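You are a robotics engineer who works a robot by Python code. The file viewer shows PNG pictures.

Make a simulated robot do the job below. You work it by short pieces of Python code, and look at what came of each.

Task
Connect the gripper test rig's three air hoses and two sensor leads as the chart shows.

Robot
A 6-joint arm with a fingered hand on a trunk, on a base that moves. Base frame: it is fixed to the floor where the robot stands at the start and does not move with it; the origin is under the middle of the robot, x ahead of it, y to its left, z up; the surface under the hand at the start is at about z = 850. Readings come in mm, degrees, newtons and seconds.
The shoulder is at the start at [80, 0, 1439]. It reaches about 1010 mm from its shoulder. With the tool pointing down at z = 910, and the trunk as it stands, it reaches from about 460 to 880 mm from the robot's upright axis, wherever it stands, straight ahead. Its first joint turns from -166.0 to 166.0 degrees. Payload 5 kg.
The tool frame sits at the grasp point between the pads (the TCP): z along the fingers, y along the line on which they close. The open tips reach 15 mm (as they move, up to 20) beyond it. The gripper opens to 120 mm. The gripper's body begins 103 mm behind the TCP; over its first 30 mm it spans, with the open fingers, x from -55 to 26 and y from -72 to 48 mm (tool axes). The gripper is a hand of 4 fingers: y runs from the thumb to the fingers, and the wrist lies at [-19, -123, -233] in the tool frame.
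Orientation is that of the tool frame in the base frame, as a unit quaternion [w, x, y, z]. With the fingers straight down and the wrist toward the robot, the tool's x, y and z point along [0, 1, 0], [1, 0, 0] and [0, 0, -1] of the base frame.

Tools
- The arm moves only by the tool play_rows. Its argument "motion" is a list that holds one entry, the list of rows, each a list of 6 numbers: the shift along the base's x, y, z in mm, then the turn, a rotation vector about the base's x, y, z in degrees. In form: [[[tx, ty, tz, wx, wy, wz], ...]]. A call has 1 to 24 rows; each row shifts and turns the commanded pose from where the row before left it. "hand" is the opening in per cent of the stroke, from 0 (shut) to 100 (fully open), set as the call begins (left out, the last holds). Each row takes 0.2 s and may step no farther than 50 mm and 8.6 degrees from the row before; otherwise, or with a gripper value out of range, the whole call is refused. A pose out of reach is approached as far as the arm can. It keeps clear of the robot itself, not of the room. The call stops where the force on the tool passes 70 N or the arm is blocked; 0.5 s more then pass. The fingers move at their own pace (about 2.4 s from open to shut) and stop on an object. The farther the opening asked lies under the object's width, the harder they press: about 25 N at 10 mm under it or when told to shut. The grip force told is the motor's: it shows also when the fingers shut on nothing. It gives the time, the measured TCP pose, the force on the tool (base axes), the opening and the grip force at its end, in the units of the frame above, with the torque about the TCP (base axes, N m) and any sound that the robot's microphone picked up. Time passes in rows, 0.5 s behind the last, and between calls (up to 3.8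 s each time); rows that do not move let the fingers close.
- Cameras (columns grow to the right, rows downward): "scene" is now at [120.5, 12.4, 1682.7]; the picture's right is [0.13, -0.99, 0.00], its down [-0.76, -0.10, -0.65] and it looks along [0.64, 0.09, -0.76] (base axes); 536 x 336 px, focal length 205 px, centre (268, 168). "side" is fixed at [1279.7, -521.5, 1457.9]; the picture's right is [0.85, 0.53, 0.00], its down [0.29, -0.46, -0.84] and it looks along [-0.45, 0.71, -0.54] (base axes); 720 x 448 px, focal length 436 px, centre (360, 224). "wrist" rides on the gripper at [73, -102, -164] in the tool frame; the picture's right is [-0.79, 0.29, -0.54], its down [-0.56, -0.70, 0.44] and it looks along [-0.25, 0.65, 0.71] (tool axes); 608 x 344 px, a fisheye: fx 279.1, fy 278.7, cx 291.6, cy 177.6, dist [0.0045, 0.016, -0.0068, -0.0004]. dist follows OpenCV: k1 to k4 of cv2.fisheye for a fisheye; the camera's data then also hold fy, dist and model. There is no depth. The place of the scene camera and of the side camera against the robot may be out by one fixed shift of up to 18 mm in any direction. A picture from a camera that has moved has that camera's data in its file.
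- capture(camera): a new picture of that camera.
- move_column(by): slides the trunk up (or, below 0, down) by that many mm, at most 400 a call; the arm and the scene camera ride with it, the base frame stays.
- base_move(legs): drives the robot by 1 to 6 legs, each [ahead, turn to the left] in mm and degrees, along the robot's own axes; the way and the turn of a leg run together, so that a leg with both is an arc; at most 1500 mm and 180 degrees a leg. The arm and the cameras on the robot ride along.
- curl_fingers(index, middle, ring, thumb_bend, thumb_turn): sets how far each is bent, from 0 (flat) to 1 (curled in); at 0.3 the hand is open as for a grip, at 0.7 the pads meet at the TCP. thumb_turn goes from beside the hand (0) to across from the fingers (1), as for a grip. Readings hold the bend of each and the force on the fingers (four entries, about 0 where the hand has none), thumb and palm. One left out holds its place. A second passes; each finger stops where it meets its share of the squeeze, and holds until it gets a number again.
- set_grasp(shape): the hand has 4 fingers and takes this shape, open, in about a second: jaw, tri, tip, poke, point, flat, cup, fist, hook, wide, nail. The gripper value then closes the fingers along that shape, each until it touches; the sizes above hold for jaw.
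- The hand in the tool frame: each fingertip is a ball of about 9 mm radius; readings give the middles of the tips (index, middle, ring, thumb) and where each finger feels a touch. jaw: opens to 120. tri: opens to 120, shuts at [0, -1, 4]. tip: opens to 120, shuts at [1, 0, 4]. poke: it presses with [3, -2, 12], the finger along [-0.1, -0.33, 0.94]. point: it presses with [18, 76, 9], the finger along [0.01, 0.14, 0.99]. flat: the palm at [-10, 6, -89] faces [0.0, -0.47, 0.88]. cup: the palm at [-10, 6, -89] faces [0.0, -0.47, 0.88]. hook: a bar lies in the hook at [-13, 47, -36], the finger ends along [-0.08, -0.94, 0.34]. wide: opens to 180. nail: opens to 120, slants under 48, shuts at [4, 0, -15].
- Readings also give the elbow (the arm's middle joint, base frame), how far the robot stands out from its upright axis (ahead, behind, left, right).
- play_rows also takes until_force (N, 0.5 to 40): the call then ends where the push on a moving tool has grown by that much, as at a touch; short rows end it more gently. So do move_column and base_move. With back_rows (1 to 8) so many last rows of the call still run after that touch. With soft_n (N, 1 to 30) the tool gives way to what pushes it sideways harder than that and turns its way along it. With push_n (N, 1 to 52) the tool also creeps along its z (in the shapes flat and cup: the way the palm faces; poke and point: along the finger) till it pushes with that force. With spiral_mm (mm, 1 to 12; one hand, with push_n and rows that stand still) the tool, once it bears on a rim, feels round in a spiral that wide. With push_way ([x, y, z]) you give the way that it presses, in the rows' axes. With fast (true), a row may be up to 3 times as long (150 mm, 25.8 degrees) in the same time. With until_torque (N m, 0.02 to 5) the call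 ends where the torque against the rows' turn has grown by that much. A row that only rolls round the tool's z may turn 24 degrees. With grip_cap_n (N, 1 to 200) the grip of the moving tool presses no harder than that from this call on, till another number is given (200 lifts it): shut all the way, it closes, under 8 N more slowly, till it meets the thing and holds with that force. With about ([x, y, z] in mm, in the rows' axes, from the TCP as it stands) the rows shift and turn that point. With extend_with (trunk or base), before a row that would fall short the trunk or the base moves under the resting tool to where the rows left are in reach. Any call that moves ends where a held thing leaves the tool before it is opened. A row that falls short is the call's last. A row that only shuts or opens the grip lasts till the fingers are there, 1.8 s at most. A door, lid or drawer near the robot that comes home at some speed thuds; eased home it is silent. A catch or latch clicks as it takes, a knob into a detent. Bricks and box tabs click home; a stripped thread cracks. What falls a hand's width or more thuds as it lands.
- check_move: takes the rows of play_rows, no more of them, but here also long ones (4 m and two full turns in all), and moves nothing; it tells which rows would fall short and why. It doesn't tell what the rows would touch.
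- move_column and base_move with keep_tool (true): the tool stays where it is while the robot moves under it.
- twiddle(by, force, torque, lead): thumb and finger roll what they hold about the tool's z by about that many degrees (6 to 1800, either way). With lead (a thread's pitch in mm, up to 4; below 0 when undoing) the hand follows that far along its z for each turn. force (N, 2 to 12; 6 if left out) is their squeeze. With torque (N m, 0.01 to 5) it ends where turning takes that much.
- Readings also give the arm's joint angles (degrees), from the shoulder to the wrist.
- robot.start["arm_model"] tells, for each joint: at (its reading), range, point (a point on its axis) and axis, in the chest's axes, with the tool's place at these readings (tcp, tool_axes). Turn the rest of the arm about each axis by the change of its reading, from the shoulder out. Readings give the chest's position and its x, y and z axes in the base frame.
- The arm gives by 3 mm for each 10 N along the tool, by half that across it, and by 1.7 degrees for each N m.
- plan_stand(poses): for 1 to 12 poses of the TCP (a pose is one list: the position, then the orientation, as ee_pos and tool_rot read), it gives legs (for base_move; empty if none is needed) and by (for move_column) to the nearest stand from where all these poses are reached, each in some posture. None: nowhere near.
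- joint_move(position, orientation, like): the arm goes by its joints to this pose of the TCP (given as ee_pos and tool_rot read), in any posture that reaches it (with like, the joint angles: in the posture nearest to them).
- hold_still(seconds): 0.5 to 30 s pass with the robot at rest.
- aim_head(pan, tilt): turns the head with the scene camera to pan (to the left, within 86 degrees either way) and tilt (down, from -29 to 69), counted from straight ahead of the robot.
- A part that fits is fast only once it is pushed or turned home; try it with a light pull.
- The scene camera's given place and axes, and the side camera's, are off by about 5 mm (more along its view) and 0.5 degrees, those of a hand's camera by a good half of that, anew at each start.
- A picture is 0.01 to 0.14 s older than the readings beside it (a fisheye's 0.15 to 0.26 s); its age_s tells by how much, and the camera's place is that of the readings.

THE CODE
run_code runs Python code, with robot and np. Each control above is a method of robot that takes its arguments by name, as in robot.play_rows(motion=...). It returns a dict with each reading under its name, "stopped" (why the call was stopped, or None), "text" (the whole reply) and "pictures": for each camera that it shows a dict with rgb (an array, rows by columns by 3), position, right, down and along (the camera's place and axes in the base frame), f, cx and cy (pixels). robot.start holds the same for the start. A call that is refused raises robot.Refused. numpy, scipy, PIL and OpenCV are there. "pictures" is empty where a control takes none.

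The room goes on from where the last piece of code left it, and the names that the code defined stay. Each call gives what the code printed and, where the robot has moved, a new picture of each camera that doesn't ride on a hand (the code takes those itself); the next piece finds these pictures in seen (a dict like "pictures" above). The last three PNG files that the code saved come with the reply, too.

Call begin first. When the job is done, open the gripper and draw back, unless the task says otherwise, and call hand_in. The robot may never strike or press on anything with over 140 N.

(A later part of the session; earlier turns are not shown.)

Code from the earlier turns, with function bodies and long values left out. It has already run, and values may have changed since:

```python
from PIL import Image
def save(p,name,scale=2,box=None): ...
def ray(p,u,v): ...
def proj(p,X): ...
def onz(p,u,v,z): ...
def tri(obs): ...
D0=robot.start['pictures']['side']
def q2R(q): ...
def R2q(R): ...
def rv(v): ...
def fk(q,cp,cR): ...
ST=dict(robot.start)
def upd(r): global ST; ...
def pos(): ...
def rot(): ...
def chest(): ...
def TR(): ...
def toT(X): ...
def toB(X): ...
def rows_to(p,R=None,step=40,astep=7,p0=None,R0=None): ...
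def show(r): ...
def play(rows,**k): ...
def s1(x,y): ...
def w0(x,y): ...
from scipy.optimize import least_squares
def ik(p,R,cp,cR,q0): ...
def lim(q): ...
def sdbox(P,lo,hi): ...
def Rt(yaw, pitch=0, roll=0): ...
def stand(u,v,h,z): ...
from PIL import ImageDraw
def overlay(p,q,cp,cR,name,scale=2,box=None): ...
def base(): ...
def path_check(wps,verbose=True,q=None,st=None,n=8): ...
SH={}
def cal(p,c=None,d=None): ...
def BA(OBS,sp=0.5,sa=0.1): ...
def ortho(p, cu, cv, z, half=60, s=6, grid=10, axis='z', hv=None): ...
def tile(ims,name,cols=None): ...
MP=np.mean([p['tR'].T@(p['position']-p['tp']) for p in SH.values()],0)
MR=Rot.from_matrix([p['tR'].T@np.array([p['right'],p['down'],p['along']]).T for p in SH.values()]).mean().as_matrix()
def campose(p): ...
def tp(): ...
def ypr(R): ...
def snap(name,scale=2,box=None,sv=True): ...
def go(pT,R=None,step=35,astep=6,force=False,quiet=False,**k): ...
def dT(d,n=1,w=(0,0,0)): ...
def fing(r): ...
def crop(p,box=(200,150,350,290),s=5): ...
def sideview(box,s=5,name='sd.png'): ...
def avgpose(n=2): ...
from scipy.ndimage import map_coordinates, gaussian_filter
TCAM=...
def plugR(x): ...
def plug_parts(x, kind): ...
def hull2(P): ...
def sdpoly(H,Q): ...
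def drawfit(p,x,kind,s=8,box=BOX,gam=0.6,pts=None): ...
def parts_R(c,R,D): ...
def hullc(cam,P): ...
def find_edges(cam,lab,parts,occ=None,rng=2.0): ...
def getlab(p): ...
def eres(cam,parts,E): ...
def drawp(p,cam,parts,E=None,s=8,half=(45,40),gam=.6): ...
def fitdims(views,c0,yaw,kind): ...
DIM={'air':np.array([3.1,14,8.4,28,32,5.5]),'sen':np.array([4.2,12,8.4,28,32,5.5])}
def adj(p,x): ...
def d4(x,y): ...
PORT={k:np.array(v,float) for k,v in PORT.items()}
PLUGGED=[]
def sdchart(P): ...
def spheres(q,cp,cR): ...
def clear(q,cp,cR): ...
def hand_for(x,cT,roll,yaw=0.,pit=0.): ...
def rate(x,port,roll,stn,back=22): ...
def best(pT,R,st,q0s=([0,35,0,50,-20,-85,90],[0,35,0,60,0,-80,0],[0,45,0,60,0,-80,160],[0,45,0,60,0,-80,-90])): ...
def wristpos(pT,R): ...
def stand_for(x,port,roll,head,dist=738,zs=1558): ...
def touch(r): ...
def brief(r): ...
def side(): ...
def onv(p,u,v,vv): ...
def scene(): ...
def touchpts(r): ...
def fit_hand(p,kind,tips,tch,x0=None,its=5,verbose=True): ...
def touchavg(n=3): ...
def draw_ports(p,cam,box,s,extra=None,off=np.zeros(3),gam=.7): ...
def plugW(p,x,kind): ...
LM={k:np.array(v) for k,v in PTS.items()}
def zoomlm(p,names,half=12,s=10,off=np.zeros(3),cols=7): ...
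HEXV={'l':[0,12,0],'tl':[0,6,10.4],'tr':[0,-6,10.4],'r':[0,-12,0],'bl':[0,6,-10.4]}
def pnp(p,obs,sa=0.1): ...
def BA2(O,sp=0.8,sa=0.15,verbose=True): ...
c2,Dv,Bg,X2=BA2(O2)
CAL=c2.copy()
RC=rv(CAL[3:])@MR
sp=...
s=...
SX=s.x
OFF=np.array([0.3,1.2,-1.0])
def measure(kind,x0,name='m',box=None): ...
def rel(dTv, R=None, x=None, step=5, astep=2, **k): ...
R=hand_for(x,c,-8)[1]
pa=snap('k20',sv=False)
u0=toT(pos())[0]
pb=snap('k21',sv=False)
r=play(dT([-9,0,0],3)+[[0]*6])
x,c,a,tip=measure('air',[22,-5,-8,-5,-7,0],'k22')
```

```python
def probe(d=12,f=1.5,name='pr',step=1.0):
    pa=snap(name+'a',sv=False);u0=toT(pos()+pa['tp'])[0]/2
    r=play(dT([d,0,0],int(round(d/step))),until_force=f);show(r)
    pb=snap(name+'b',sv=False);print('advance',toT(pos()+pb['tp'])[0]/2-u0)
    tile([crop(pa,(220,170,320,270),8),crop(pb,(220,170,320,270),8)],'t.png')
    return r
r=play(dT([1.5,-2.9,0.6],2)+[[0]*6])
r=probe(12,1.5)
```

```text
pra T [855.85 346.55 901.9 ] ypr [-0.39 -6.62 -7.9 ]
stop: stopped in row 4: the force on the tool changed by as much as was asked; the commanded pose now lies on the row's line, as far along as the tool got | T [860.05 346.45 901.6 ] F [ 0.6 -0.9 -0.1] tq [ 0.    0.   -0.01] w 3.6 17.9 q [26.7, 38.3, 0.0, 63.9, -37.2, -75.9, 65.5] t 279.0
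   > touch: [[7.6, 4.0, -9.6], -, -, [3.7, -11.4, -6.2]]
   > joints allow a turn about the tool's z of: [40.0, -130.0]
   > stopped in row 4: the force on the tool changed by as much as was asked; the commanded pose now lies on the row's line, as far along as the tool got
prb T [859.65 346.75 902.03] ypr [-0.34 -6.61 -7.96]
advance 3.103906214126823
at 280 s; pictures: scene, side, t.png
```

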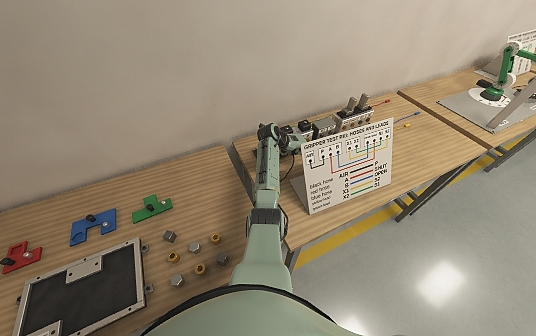

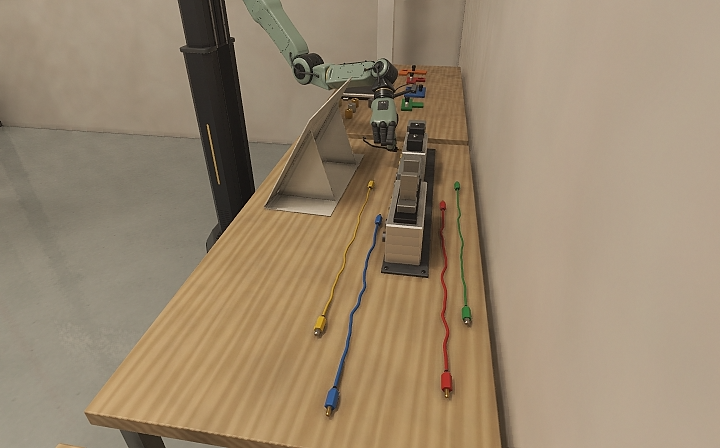

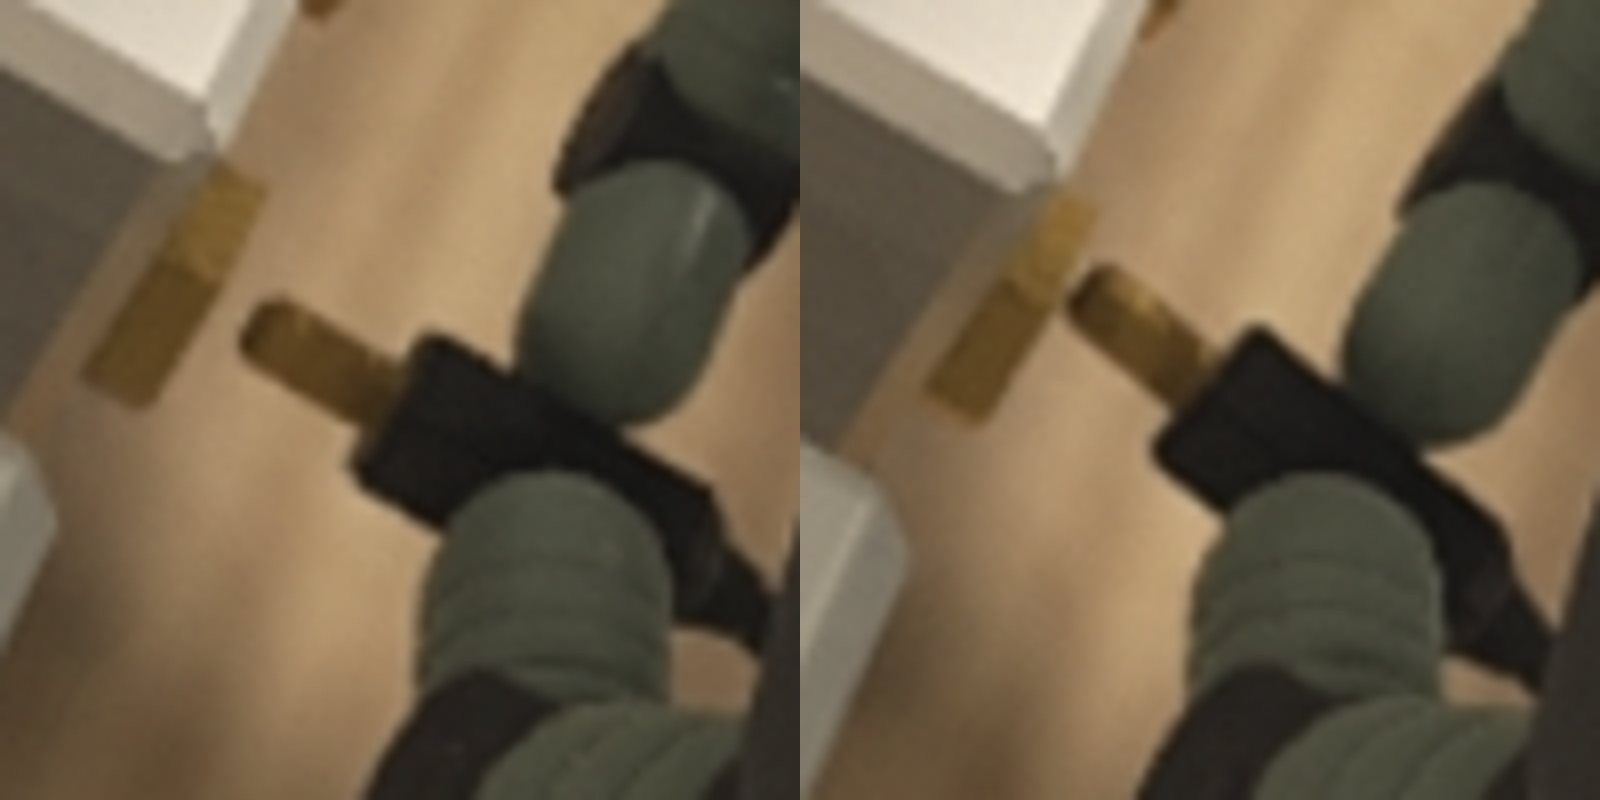

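```python
r=play(dT([-5,0,0],2)+[[0]*6],grip_cap_n=10);brief(r)
ims=[]
for i in range(6):
    r=play([[0]*6]*3) if i%2 else upd(robot.hold_still(seconds=1));brief(r)
    ims.append(crop(robot.capture(camera='wrist')['pictures']['wrist'],(220,170,320,270),5))
tile(ims,'t.png',3)
```

```text
282.3 w 4.3 10.7 I [4.8, 11.2, -13.7] T [4.9, -16.0, -15.8] ['touch: [[3.7, 4.8, -9.3], -, -, [3.0, -10.4, -6.7]]'] 11.3 11.3 None
283.4 w 4.0 10.4 I [4.8, 11.2, -13.7] T [3.9, -16.1, -15.5] ['touch: [[2.7, 5.5, -8.6], -, -, [1.9, -10.2, -8.5]]'] 10.3 10.8 None
284.4 w 3.9 10.2 I [5.2, 10.4, -12.9] T [3.9, -16.1, -15.5] ['touch: [[1.9, 4.7, -8.7], -, -, [0.1, -9.3, -8.0]]'] 11.1 11.6 None
285.8 w 4.7 10.0 I [5.8, 11.1, -13.6] T [3.9, -16.1, -15.5] ['touch: [[2.1, 5.1, -8.0], -, -, [0.5, -10.2, -8.6]]'] 11.9 11.4 None
286.8 w 5.0 9.7 I [5.8, 11.1, -13.6] T [3.1, -16.3, -16.2] ['touch: [[2.3, 4.3, -7.7], -, -, [2.7, -10.1, -8.7]]'] 11.7 11.0 None
288.2 w 5.2 10.1 I [5.8, 11.1, -13.6] T [3.1, -16.3, -16.2] ['touch: [[2.1, 5.2, -7.7], -, -, [0.4, -10.5, -10.9]]'] 11.2 10.4 None
289.2 w 5.3 9.6 I [5.8, 11.1, -13.6] T [3.1, -16.3, -16.2] ['touch: [[1.2, 5.3, -7.9], -, -, [1.8, -9.6, -10.8]]'] 11.3 10.0 None
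at 290 s; pictures: scene, side, t.png
```

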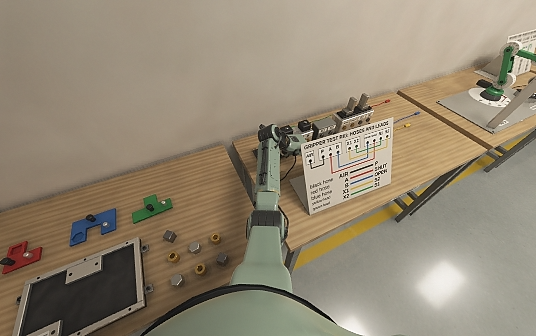

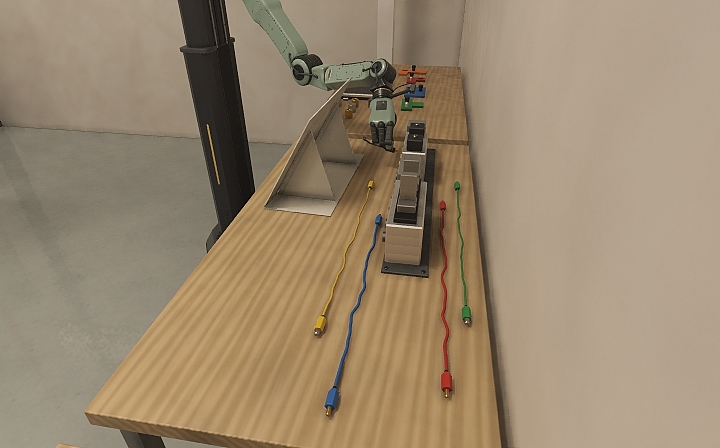

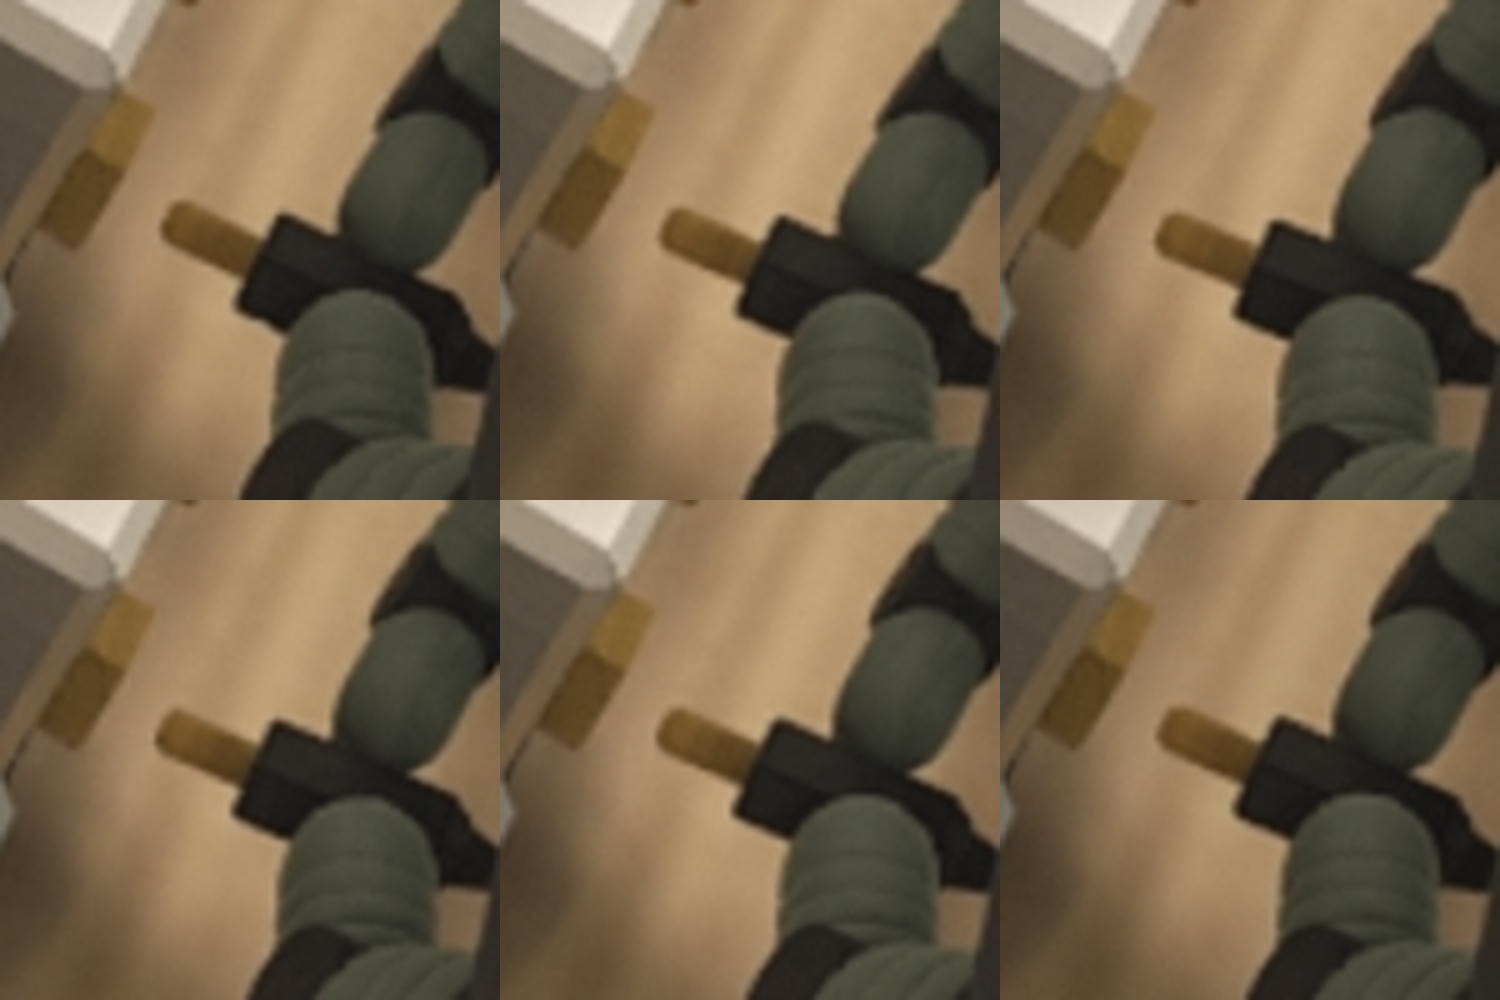

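```python
x,c,a,tip=measure('air',[22,-4,-6,-1,-11,0],'k23');print('tip-port',tip-PORT['P'])
```

```text
k23 T [853.85 345.35 901.73] ypr [-0.28 -6.54 -7.98]
  fit 77.3 [ 20.41  -3.2   -3.07   3.99 -15.31   4.38]
  fit 75.8 [ 20.47  -3.48  -3.84   2.58 -14.08  -7.44]
  fit 72.9 [ 20.92  -4.21  -4.85   3.   -14.43  -1.82]
  tip [33.88 -2.26  0.63] touch mid [ 1.38 -2.67 -8.27]
face [873.8  350.97 906.04] axis yaw,pitch-up [-5.36 -8.16] tip [887.6  349.67 904.06] ee-cam [-0.58  1.2   0.87]
tip-port [-9.4  -3.44 -4.86]
at 298 s; pictures: scene, side, t.png
```

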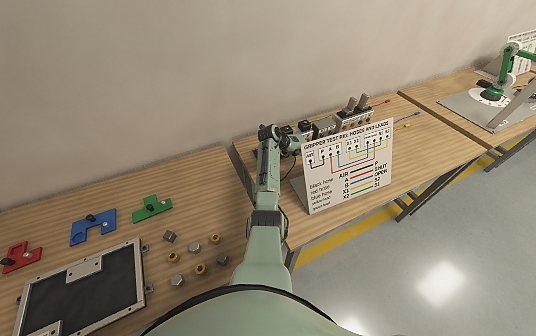

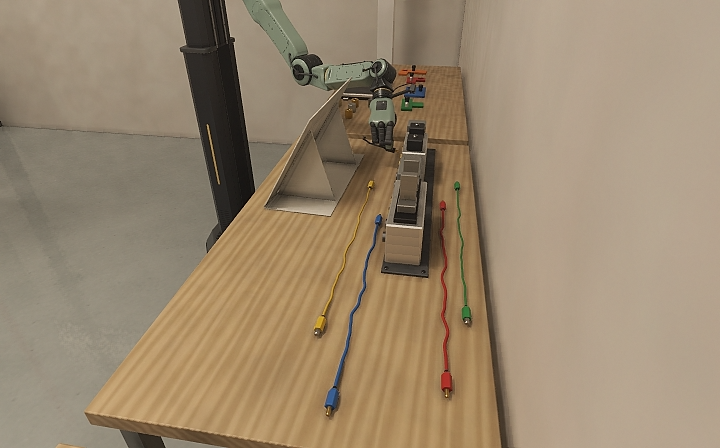

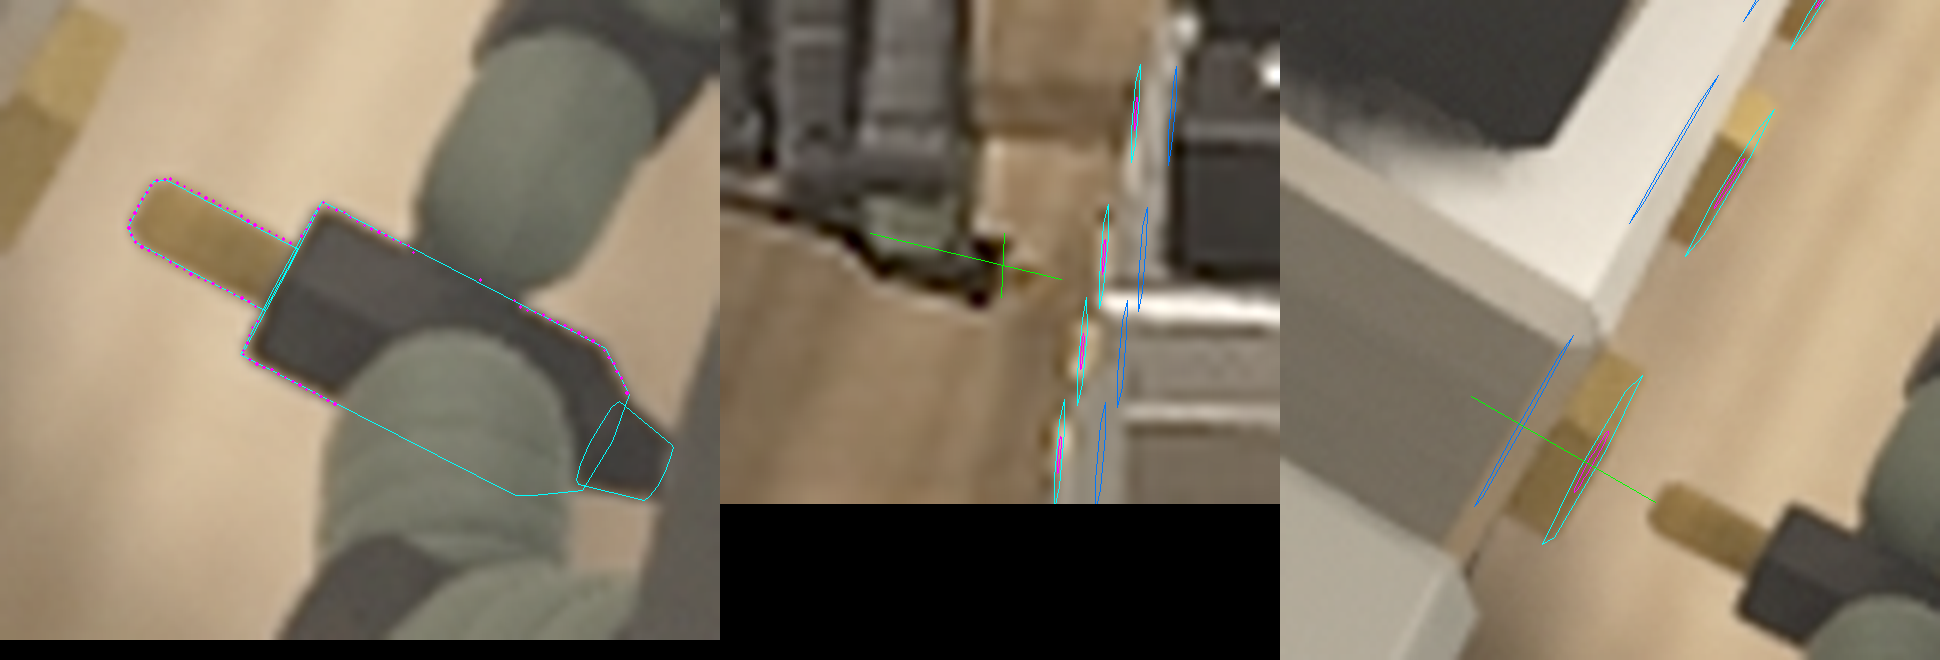

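```python
def isair(k): return k in ('AIR','P','A','B','OPEN','SHUT')
TOPZ={'AIR':962,'P':953,'A':953,'B':953,'X1':948,'X2':948,'OPEN':958,'SHUT':958,'S1':958,'S2':958}
VR={'AIR':(415,472),'P':(212,383),'A':(212,383),'B':(212,383),'X1':(70,186),'X2':(70,186),'OPEN':(-183,36),'SHUT':(-183,36),'S1':(-183,36),'S2':(-183,36)}
def port_edges(k,camT):
    c=PORT[k];out=[];n=6 if isair(k) else 32;a=np.arange(n)*2*np.pi/n;r=12 if isair(k) else 11.7
    V=np.stack([0*a,r*np.cos(a),r*np.sin(a)],1);am=a+np.pi/n;N=np.stack([0*a,np.cos(am),np.sin(am)],1)
    vis=[N[i]@(camT-c-V[i])>0 for i in range(n)];front=camT[0]<c[0]
    for i in range(n):
        j=(i+1)%n
        if vis[i] or front:
            for t in (np.linspace(.15,.85,6) if n==6 else [.5]): out.append((c+V[i]+(V[j]-V[i])*t,V[j]-V[i]))
        if (vis[i]!=vis[i-1]) or (n==6 and vis[i] and vis[i-1]):
            for t in np.linspace(1.0,7,8): out.append((c+V[i]+[t,0,0],np.array([1.,0,0])))
    P=np.array([o[0] for o in out]);D=np.array([o[1] for o in out])
    ok=np.ones(len(P),bool)
    for kk in ('AIR','P','X1','OPEN'):
        for t in np.linspace(0.01,.6,40):
            Q=P+(camT-P)*t;ok&=sdbox(Q,[904,VR[kk][0],850],[985,VR[kk][1],TOPZ[kk]])>0
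    return P[ok],D[ok]
def fit_ports(p,k,x,kind,d0,verbose=True):
    cam0=cal(p);lab=getlab(p);camT=toT(cam0['position'])
    ks=[kk for kk in PORT if abs(PORT[kk][1]-PORT[k][1])<120 and kk not in PLUGGED]
    PD=[port_edges(kk,camT) for kk in ks];P=np.concatenate([a for a,b in PD]);D=np.concatenate([b for a,b in PD])
    parts=parts_R(x[:3],plugR(x),DIM[kind]);Hs=[hullc(TCAM,parts[n]) for n in ('tip','body')]
    tips=np.array(ST['fingertips']);d=np.array(d0,float)
    for rng in (3.5,2.5,1.5,1.5):
        Q=proj(cam0,(P-d)@TR().T);Q2=proj(cam0,(P-d+D/np.linalg.norm(D,axis=1)[:,None]*.5)@TR().T);T=Q2-Q;T/=np.linalg.norm(T,axis=1)[:,None];N=np.stack([T[:,1],-T[:,0]],1)
        ok=(Q[:,0]>4)&(Q[:,1]>4)&(Q[:,1]<339)&(Q[:,0]<335)
        for H in Hs: ok&=sdpoly(H,Q)>rng+.5
        for f,e in ((tips[0],[4,35,-35]),(tips[3],[0,-25,-15])):
            a=proj(TCAM,f);e=proj(TCAM,f+e)-a;t=np.clip((Q-a)@e/(e@e),0,1);ok&=np.linalg.norm(Q-a-t[:,None]*e,axis=1)>19
        t=np.arange(-rng,rng+.01,.1)
        def smp(o):
            X=Q[:,None]+N[:,None]*(t[None,:,None]+o);return np.stack([map_coordinates(lab[c],[X[...,1],X[...,0]],order=3,prefilter=False) for c in range(3)],-1)
        g=np.linalg.norm(smp(.5)-smp(-.5),axis=-1);j=(g*np.exp(-t**2/(2*(rng*1.2)**2))).argmax(1);gm=g[np.arange(len(Q)),j]
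        ok&=(j>0)&(j<len(t)-1)&(gm>2.5);E=Q+N*t[j][:,None];wt=np.minimum(gm/8,1)*np.where(np.abs(P[:,1]-PORT[k][1])<20,1,.6)
        if ok.sum()<4: print('  few port edges');break
        f=lambda d:np.r_[(((proj(cam0,(P[ok]-d)@TR().T)-E[ok])*N[ok]).sum(1)*wt[ok])/.5,(d-d0)/.8]
        s=least_squares(f,d,loss='soft_l1');d=s.x
    if verbose: print('  port reg d',d,'prior',d0,'n',ok.sum())
    return d,E[ok]
def measure(kind,x0,k,name='m',tch=None,sv='t.png',nt=1):
    p=snap(name,sv=False);p['ee']=pos()
    tch=(touchpts(ST)+nt*touchavg(nt))/(nt+1)
    x,i1=fit_hand(p,kind,ST['fingertips'],tch,x0)
    c,a,tip=plugW(p,x,kind);d0=toT(p['ee']-p['tp'])/2+OFF
    d,E=fit_ports(p,k,x,kind,d0);c=c+d;tip=tip+d
    print('axis yaw,pitch-up',np.degrees([np.arctan2(a[1],a[0]),np.arcsin(a[2])]),'TIP-PORT',tip-PORT[k])
    sd=side();uv=proj(sd,toB(c)).round().astype(int);cam=adj(cal(p),np.r_[toB(d),0,0,0])
    i2=draw_ports(sd,sd,(uv[0]-20,uv[1]-20,uv[0]+20,uv[1]+20),12,extra=[[c-32*a,tip],[c+[0,0,8],c-[0,0,8]]])
    box=(200,140,300,240);i3=draw_ports(p,cam,box,6,extra=[[tip,tip+[25,0,0]]]);dr=ImageDraw.Draw(i3)
    for q in (E+.5-box[:2])*6: dr.ellipse([q[0]-1.2,q[1]-1.2,q[0]+1.2,q[1]+1.2],fill=(255,0,0))
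    o=Image.new('RGB',(720+480+600,640));o.paste(i1,(0,0));o.paste(i2,(720,0));o.paste(i3,(1200,0));o.save(sv)
    return x,c,a,tip
r=play(dT([3,2.3,5.8],3)+[[0]*6])
x,c,a,tip=measure('air',x,'P','k24')
```

```text
k24 T [854.45 347.09 905.53] ypr [-0.39 -6.59 -7.91]
Traceback (most recent call last):
  File "code48", line 57, in <module>
    x,c,a,tip=measure('air',x,'P','k24')
              ~~~~~~~^^^^^^^^^^^^^^^^^^^
  File "code48", line 45, in measure
    tch=(touchpts(ST)+nt*touchavg(nt))/(nt+1)
                         ~~~~~~~~^^^^
  File "code37", line 43, in touchavg
    return np.mean([touchpts(upd(robot.hold_still(seconds=0.5))) for i in range(n)],0)
           ~~~~~~~^^^^^^^^^^^^^^^^^^^^^^^^^^^^^^^^^^^^^^^^^^^^^^^^^^^^^^^^^^^^^^^^^^^^
TypeError: unsupported operand type(s) for /: 'NoneType' and 'int'
at 305 s; pictures: scene, side
```

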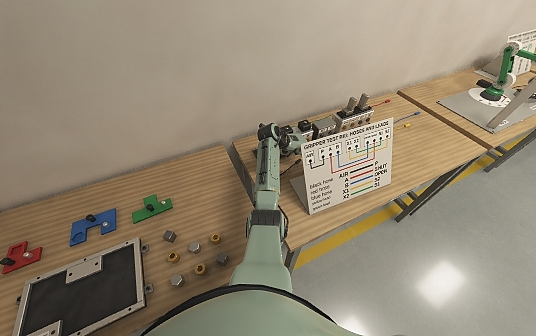

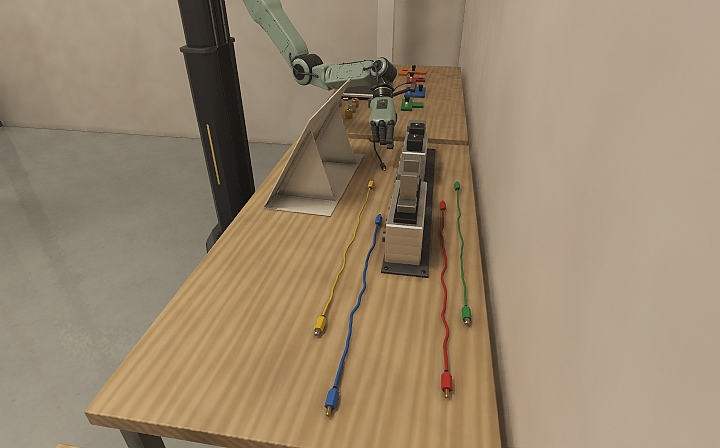

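```python
print(r['text'])
r=go([835,420,1000],Rt(10,0,-5),step=15,hand=30)
r=go([800,470,1020],Rt(50,0,0),step=15);p=snap('k25',2)
sideview((320,100,440,200),8)
```

```text
time_s: 303.0
ee_pos: [659.0, 647.5, 904.9]
tool_rot: [0.057, 0.977, 0.195, 0.07]
ft_force: [0.0, -0.2, 0.2]
wrist_torque: [-0.01, -0.02, 0.0]
grip_width: 0.0
finger_force: 9.9
shape: nail
bend: [0.77, 1.0, 1.0, 0.51, 1.0]
finger forces: [0.1, 0.1, 0.1, 0.1, 0.0, 0.0]
fingertips: [[6.8, 3.9, -17.7], [-10.8, -2.3, -69.3], [-33.4, -4.0, -76.9], [2.4, -10.4, -16.1]]
joint angles: [26.8, 37.8, 0.0, 65.5, -37.0, -76.7, 64.7]
elbow: [218.5, 799.1, 1075.7]
joints allow a turn about the tool's z of: [40.0, -130.0]
trunk travel left (down, up): [-652.0, 188.0]
robot x, y, heading: [-129.4, 797.8, 21.7]
stands out: [749.0, 296.0, 338.0, 485.0]
chest position: [-134.2, 796.9, 1373.5]
chest axes: [[0.9286, 0.3711, -0.0001], [-0.3711, 0.9286, 0.0002], [0.0002, -0.0002, 1.0]]
head pan, tilt: [-25.0, 50.0]
stopped in row 4: the held thing left the tool; the commanded pose is now the measured one
stop: None | T [836.2  419.53 999.4 ] F [-0.89 -0.06  1.  ] tq [ 0.02 -0.02  0.01] w 36.3 0.1 q [22.6, 36.3, 0.0, 86.7, -34.2, -95.4, 44.9] t 307.9
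   > joints allow a turn about the tool's z of: [60.0, -160.0]
stop: None | T [ 800.27  468.94 1020.7 ] F [ 0.18 -0.08 -0.2 ] tq [-0.01  0.04 -0.02] w 36.3 0.0 q [29.5, 29.7, 0.0, 105.9, -6.1, -98.9, 6.7] t 309.8
   > joints allow a turn about the tool's z of: [60.0, -90.0]
k25 T [ 800.76  468.88 1021.27] ypr [50.01  0.17  0.07]
at 310 s; pictures: scene, side, k25.png, sd.png
```

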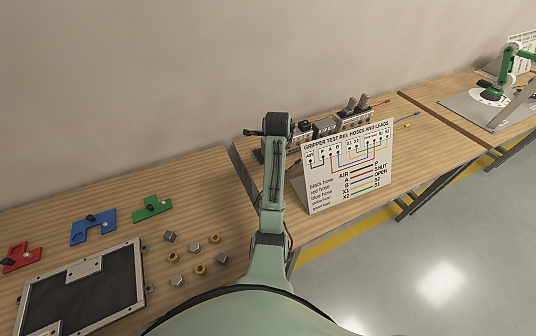

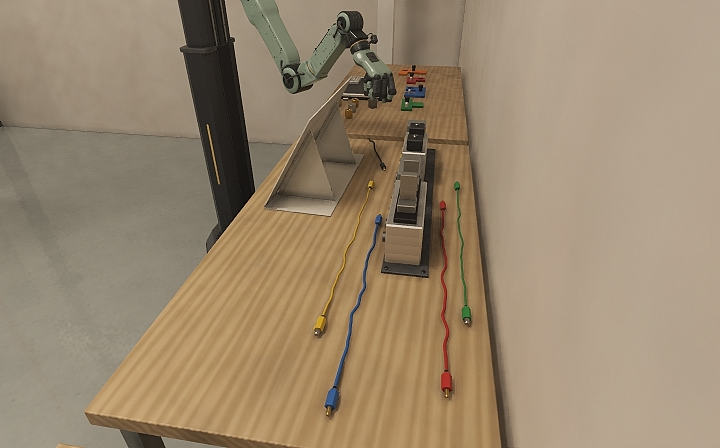

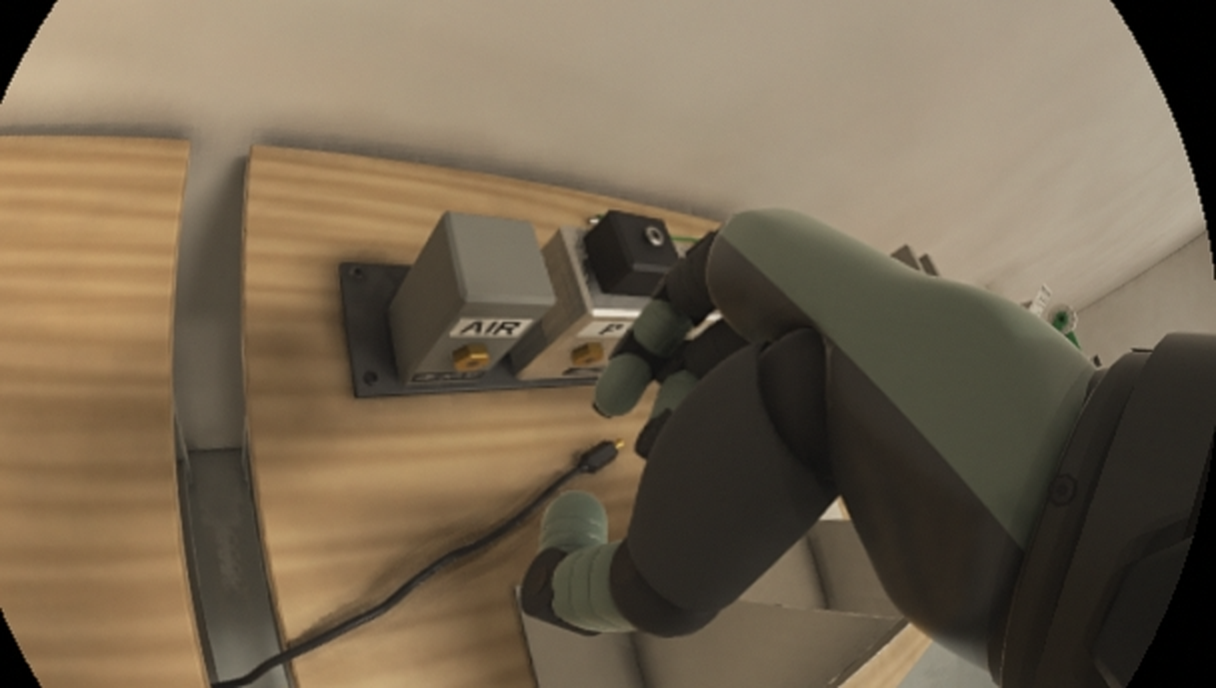

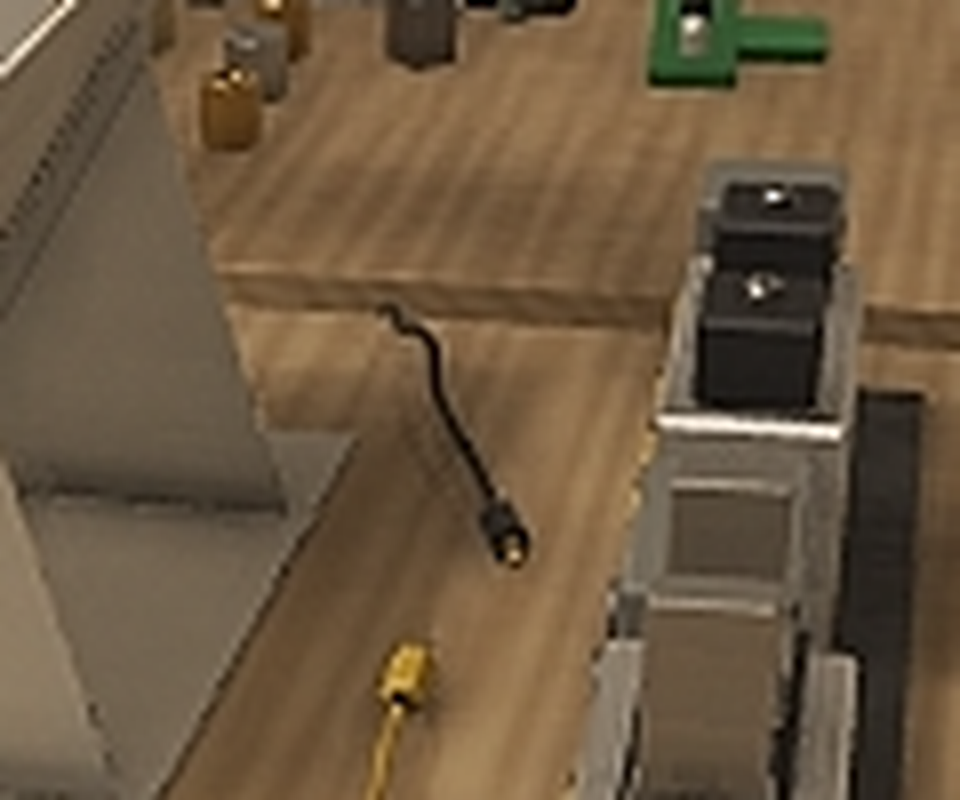

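```python
r=go([780,540,1020],Rt(90,0,0),step=15);p=snap('k26',2)
r=go([700,570,1000],Rt(50,0,10),step=15);p=snap('k27',2)
```

```text
stop: None | T [ 777.78  540.07 1019.9 ] F [ 0.09 -0.58 -0.7 ] tq [-0.01  0.02 -0.01] w 36.3 0.1 q [33.1, 26.9, 0.0, 111.0, 19.9, -104.7, -22.8] t 312.0
   > joints allow a turn about the tool's z of: [80.0, -40.0]
k26 T [ 778.47  537.24 1021.32] ypr [89.72  0.14  0.02]
  wp [ 700.  570. 1000.] q [25, 19, 0, 124, -7, -117, 9] lim -1.6 err 0.0 {'chart': (58, 'curled'), 'wall': (296, 'index'), 'table': (107, 'upper'), 'rig': (132, 'curled'), 'next': (1235, 'wrist')}
Traceback (most recent call last):
  File "code50", line 3, in <module>
    r=go([700,570,1000],Rt(50,0,10),step=15);p=snap('k27',2)
  File "code15", line 22, in go
    path_check([(np.array(pT,float),R)]);raise Exception('path not clear')
                                         ^^^^^^^^^^^^^^^^^^^^^^^^^^^^^^^^^
Exception: path not clear
at 313 s; pictures: scene, side, k26.png
```

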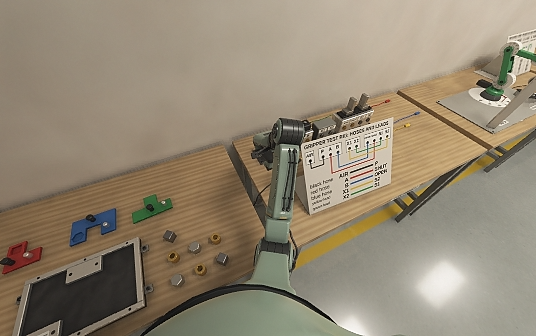

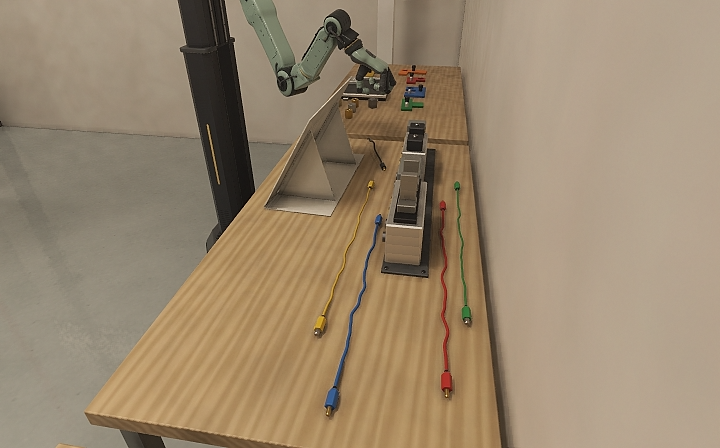

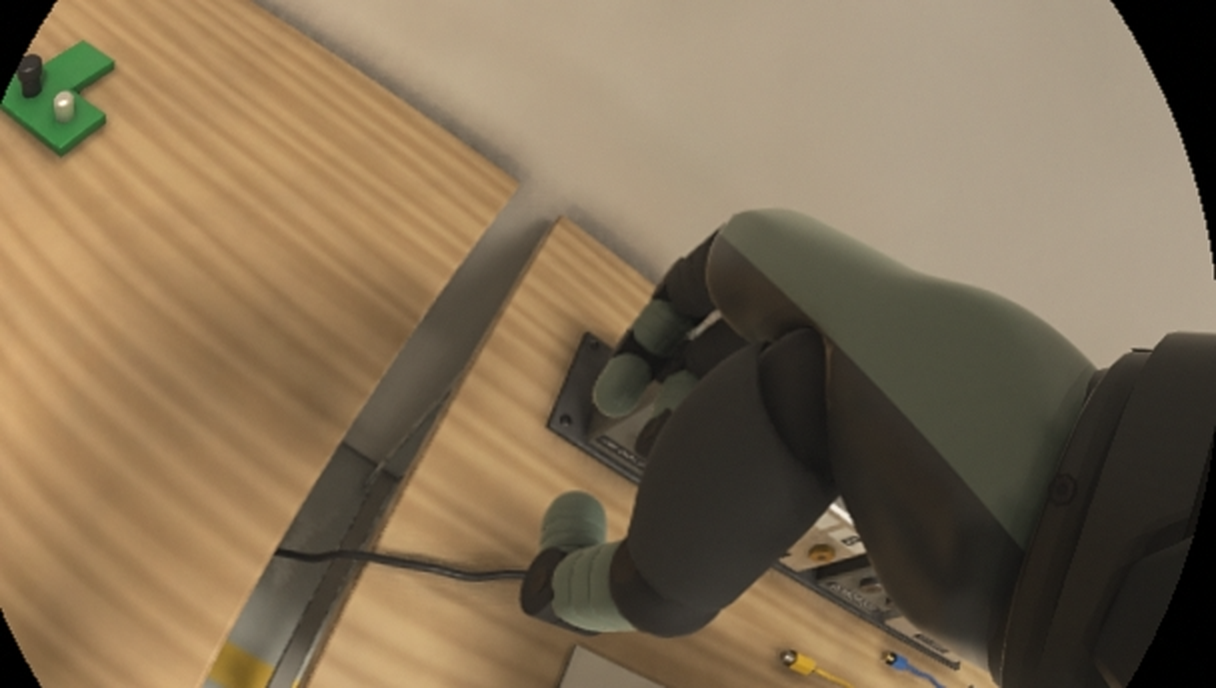

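```python
def dens(P,n=20):
    P=np.array(P,float);t=np.linspace(0,len(P)-1,n*(len(P)-1)+1);return np.stack([np.interp(t,np.arange(len(P)),P[:,i]) for i in range(2)],1)
def curve3d(pa,A,pb,B):
    B=dens(B);out=[]
    for uv in A:
        c=[tri([(pa,*uv),(pb,*b)]) for b in B];i=int(np.argmin([e.sum() for X,e in c]));out.append(np.r_[toT(c[i][0]),c[i][1].sum(),i/len(B)])
    return np.array(out)
A=np.array([(614,449),(580,468),(540,498),(500,530),(460,553),(420,578),(385,606),(340,630),(295,650),(265,667),(245,680),(215,685)])/2-.5
B=np.array([(520,574),(480,577),(440,570),(400,562),(370,557),(345,555),(315,558),(278,552)])/2-.5
Cc=np.array([(512,552),(490,500),(465,455),(440,400),(432,350),(415,330),(400,325),(385,310)])/8+[319.5,99.5]
print(curve3d(cal(SH['k25']),A,side(),Cc))
print(curve3d(cal(SH['k25']),A[5:],cal(SH['k26']),B))
for v,uv in (('k25',(250,147)),('k25',(262,560)),('k25',(190,141)),('k25',(190,570)),('k26',(560,217)),('k26',(310,675)),('k26',(518,183)),('k26',(205,682))): print(toT(onz(cal(SH[v]),uv[0]/2-.5,uv[1]/2-.5,850.5)))
ortho(SH['k25'],800,470,858,140,3,grid=20,hv=190).save('t.png')
```

```text
[[844.22 307.87 855.64   0.48   0.  ]
 [835.23 341.89 850.85   0.12   0.07]
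 [817.94 386.08 854.96   0.12   0.23]
 [801.38 425.86 860.47   0.17   0.38]
 [791.95 458.02 862.47   0.01   0.47]
 [781.71 489.53 869.4    0.01   0.62]
 [770.11 513.23 866.2    0.08   0.78]
 [761.64 540.4  857.26   0.04   0.87]
 [755.01 567.58 848.78   0.12   0.92]
 [748.37 586.71 844.67   0.35   0.99]
 [744.46 600.12 839.38   4.08   0.99]
 [742.68 618.34 832.09   2.12   0.99]]
[[782.05 487.08 861.51   0.31   0.04]
 [770.14 511.2  857.16   0.52   0.18]
 [761.55 539.73 854.49   0.44   0.35]
 [754.55 566.75 840.18   0.3    0.55]
 [746.72 586.28 820.52   0.25   0.76]
 [739.76 600.53 804.96   0.16   0.88]
 [736.81 620.75 774.83   2.81   0.99]]
[1120.8   571.75  850.5 ]
[807.84 575.57 850.5 ]
[1122.76  622.44  850.5 ]
[806.74 618.1  850.5 ]
[1116.95  569.94  850.5 ]
[671.49 570.61 850.5 ]
[1121.03  623.5   850.5 ]
[638.18 619.84 850.5 ]
at 313 s; pictures: t.png
```

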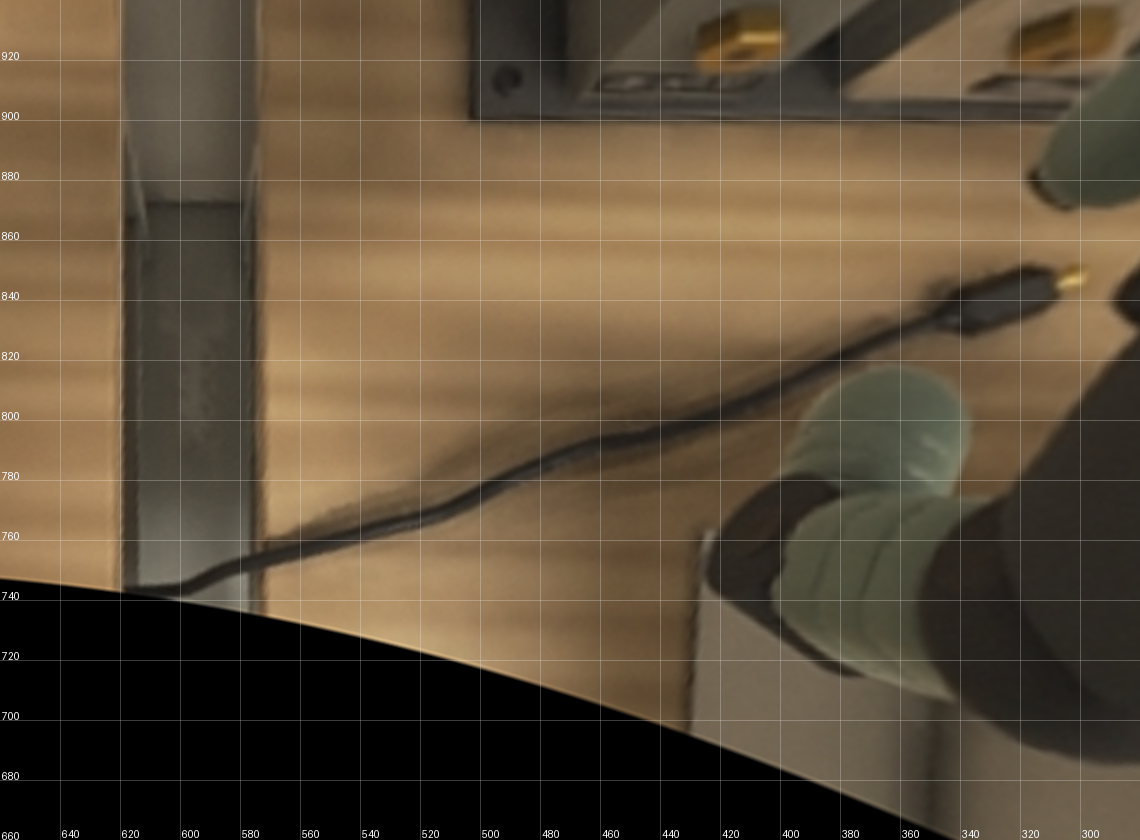

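```python
r=upd(robot.set_grasp(shape='tri'));r=play([[0]*6]*6,hand=35,grip_cap_n=200)
wps=[([800,520,1000],Rt(30,0,0)),([790,495,950],Rt(-30,0,0)),([781,490,910],Rt(-62,0,0)),([781,490,867],Rt(-62,0,0))]
path_check(wps)
st=(chest()[0]+[0,0,130],chest()[1]);path_check(wps,st=st)
```

```text
wp [ 800  520 1000] q [20, 27, 0, 107, -23, -102, 28] lim 11.9 err 0.0 {'chart': (52, 'curled'), 'wall': (279, 'index'), 'table': (113, 'upper'), 'rig': (97, 'index'), 'next': (1206, 'curled')}
  wp [790 495 950] q [16, 37, 0, 78, -41, -118, 84] lim -2.7 err 0.0 {'chart': (28, 'curled'), 'wall': (204, 'cam'), 'table': (113, 'upper'), 'rig': (95, 'index'), 'next': (1188, 'index')}
  wp [781 490 910] q [19, 45, 0, 56, -32, -123, 120] lim -8.5 err 0.0 {'chart': (12, 'index'), 'wall': (196, 'wrist'), 'table': (75, 'thumb'), 'rig': (65, 'thumb'), 'next': (1188, 'index')}
  wp [781 490 867] q [19, 45, 0, 49, -30, -117, 124] lim -8.5 err 0.0 {'chart': (12, 'index'), 'wall': (196, 'wrist'), 'table': (32, 'thumb'), 'rig': (45, 'cam'), 'next': (1188, 'index')}
  wp [ 800  520 1000] q [20, 18, 0, 96, -23, -85, 36] lim 14.2 err 0.0 {'chart': (52, 'curled'), 'wall': (279, 'index'), 'table': (166, 'thumb'), 'rig': (97, 'index'), 'next': (1206, 'curled')}
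  wp [790 495 950] q [16, 34, 0, 62, -37, -103, 97] lim 12.4 err 0.0 {'chart': (28, 'curled'), 'wall': (204, 'cam'), 'table': (116, 'thumb'), 'rig': (95, 'index'), 'next': (1188, 'index')}
  wp [781 490 910] q [19, 54, 0, 16, -27, -96, 136] lim 10.9 err 0.0 {'chart': (12, 'index'), 'wall': (196, 'wrist'), 'table': (76, 'thumb'), 'rig': (65, 'thumb'), 'next': (1188, 'index')}
  wp [781 490 867] q [19, 51, 0, 17, -26, -94, 137] lim 10.9 err 28.9 {'chart': (12, 'index'), 'wall': (196, 'wrist'), 'table': (42, 'index'), 'rig': (57, 'cam'), 'next': (1188, 'index')}
at 317 s; pictures: scene, side
```

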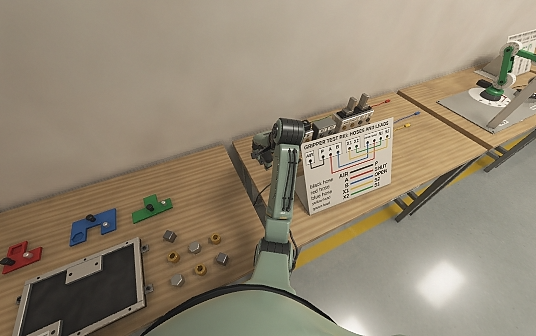

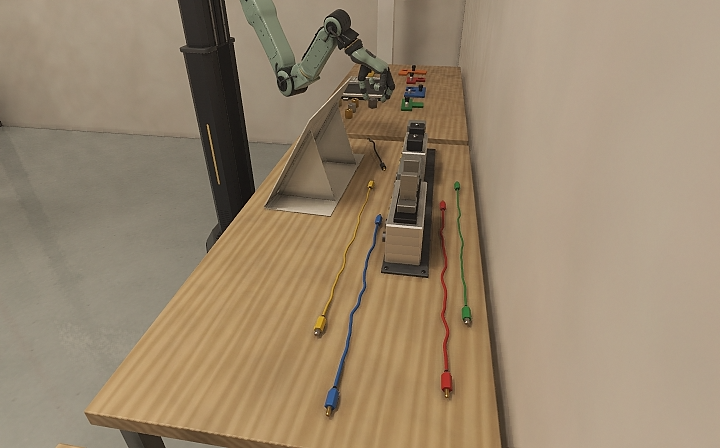

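```python
r=upd(robot.move_column(by=70,keep_tool=True))
for wp,R in wps[:3]: go(wp,R,step=20,quiet=True)
show(ST);p=snap('k27',2)
A=np.array([(614,449),(580,468),(540,498),(500,530),(460,553),(420,578),(385,606),(340,630)])/2-.5
tile([ortho(p,781,490,z,40,5,hv=70) for z in (858,868)],'t.png')
```

```text
stop: None | T [781.5  487.65 910.1 ] F [-0.2  0.3 -0.5] tq [ 0.03 -0.01 -0.03] w 41.8 0.1 q [18.9, 46.4, 0.0, 42.1, -29.2, -112.8, 126.9] t 324.9
   > joints allow a turn about the tool's z of: [10.0, -240.0]
k27 T [781.67 489.44 911.17] ypr [-62.07  -0.1   -0.41]
at 325 s; pictures: scene, side, k27.png, t.png
```

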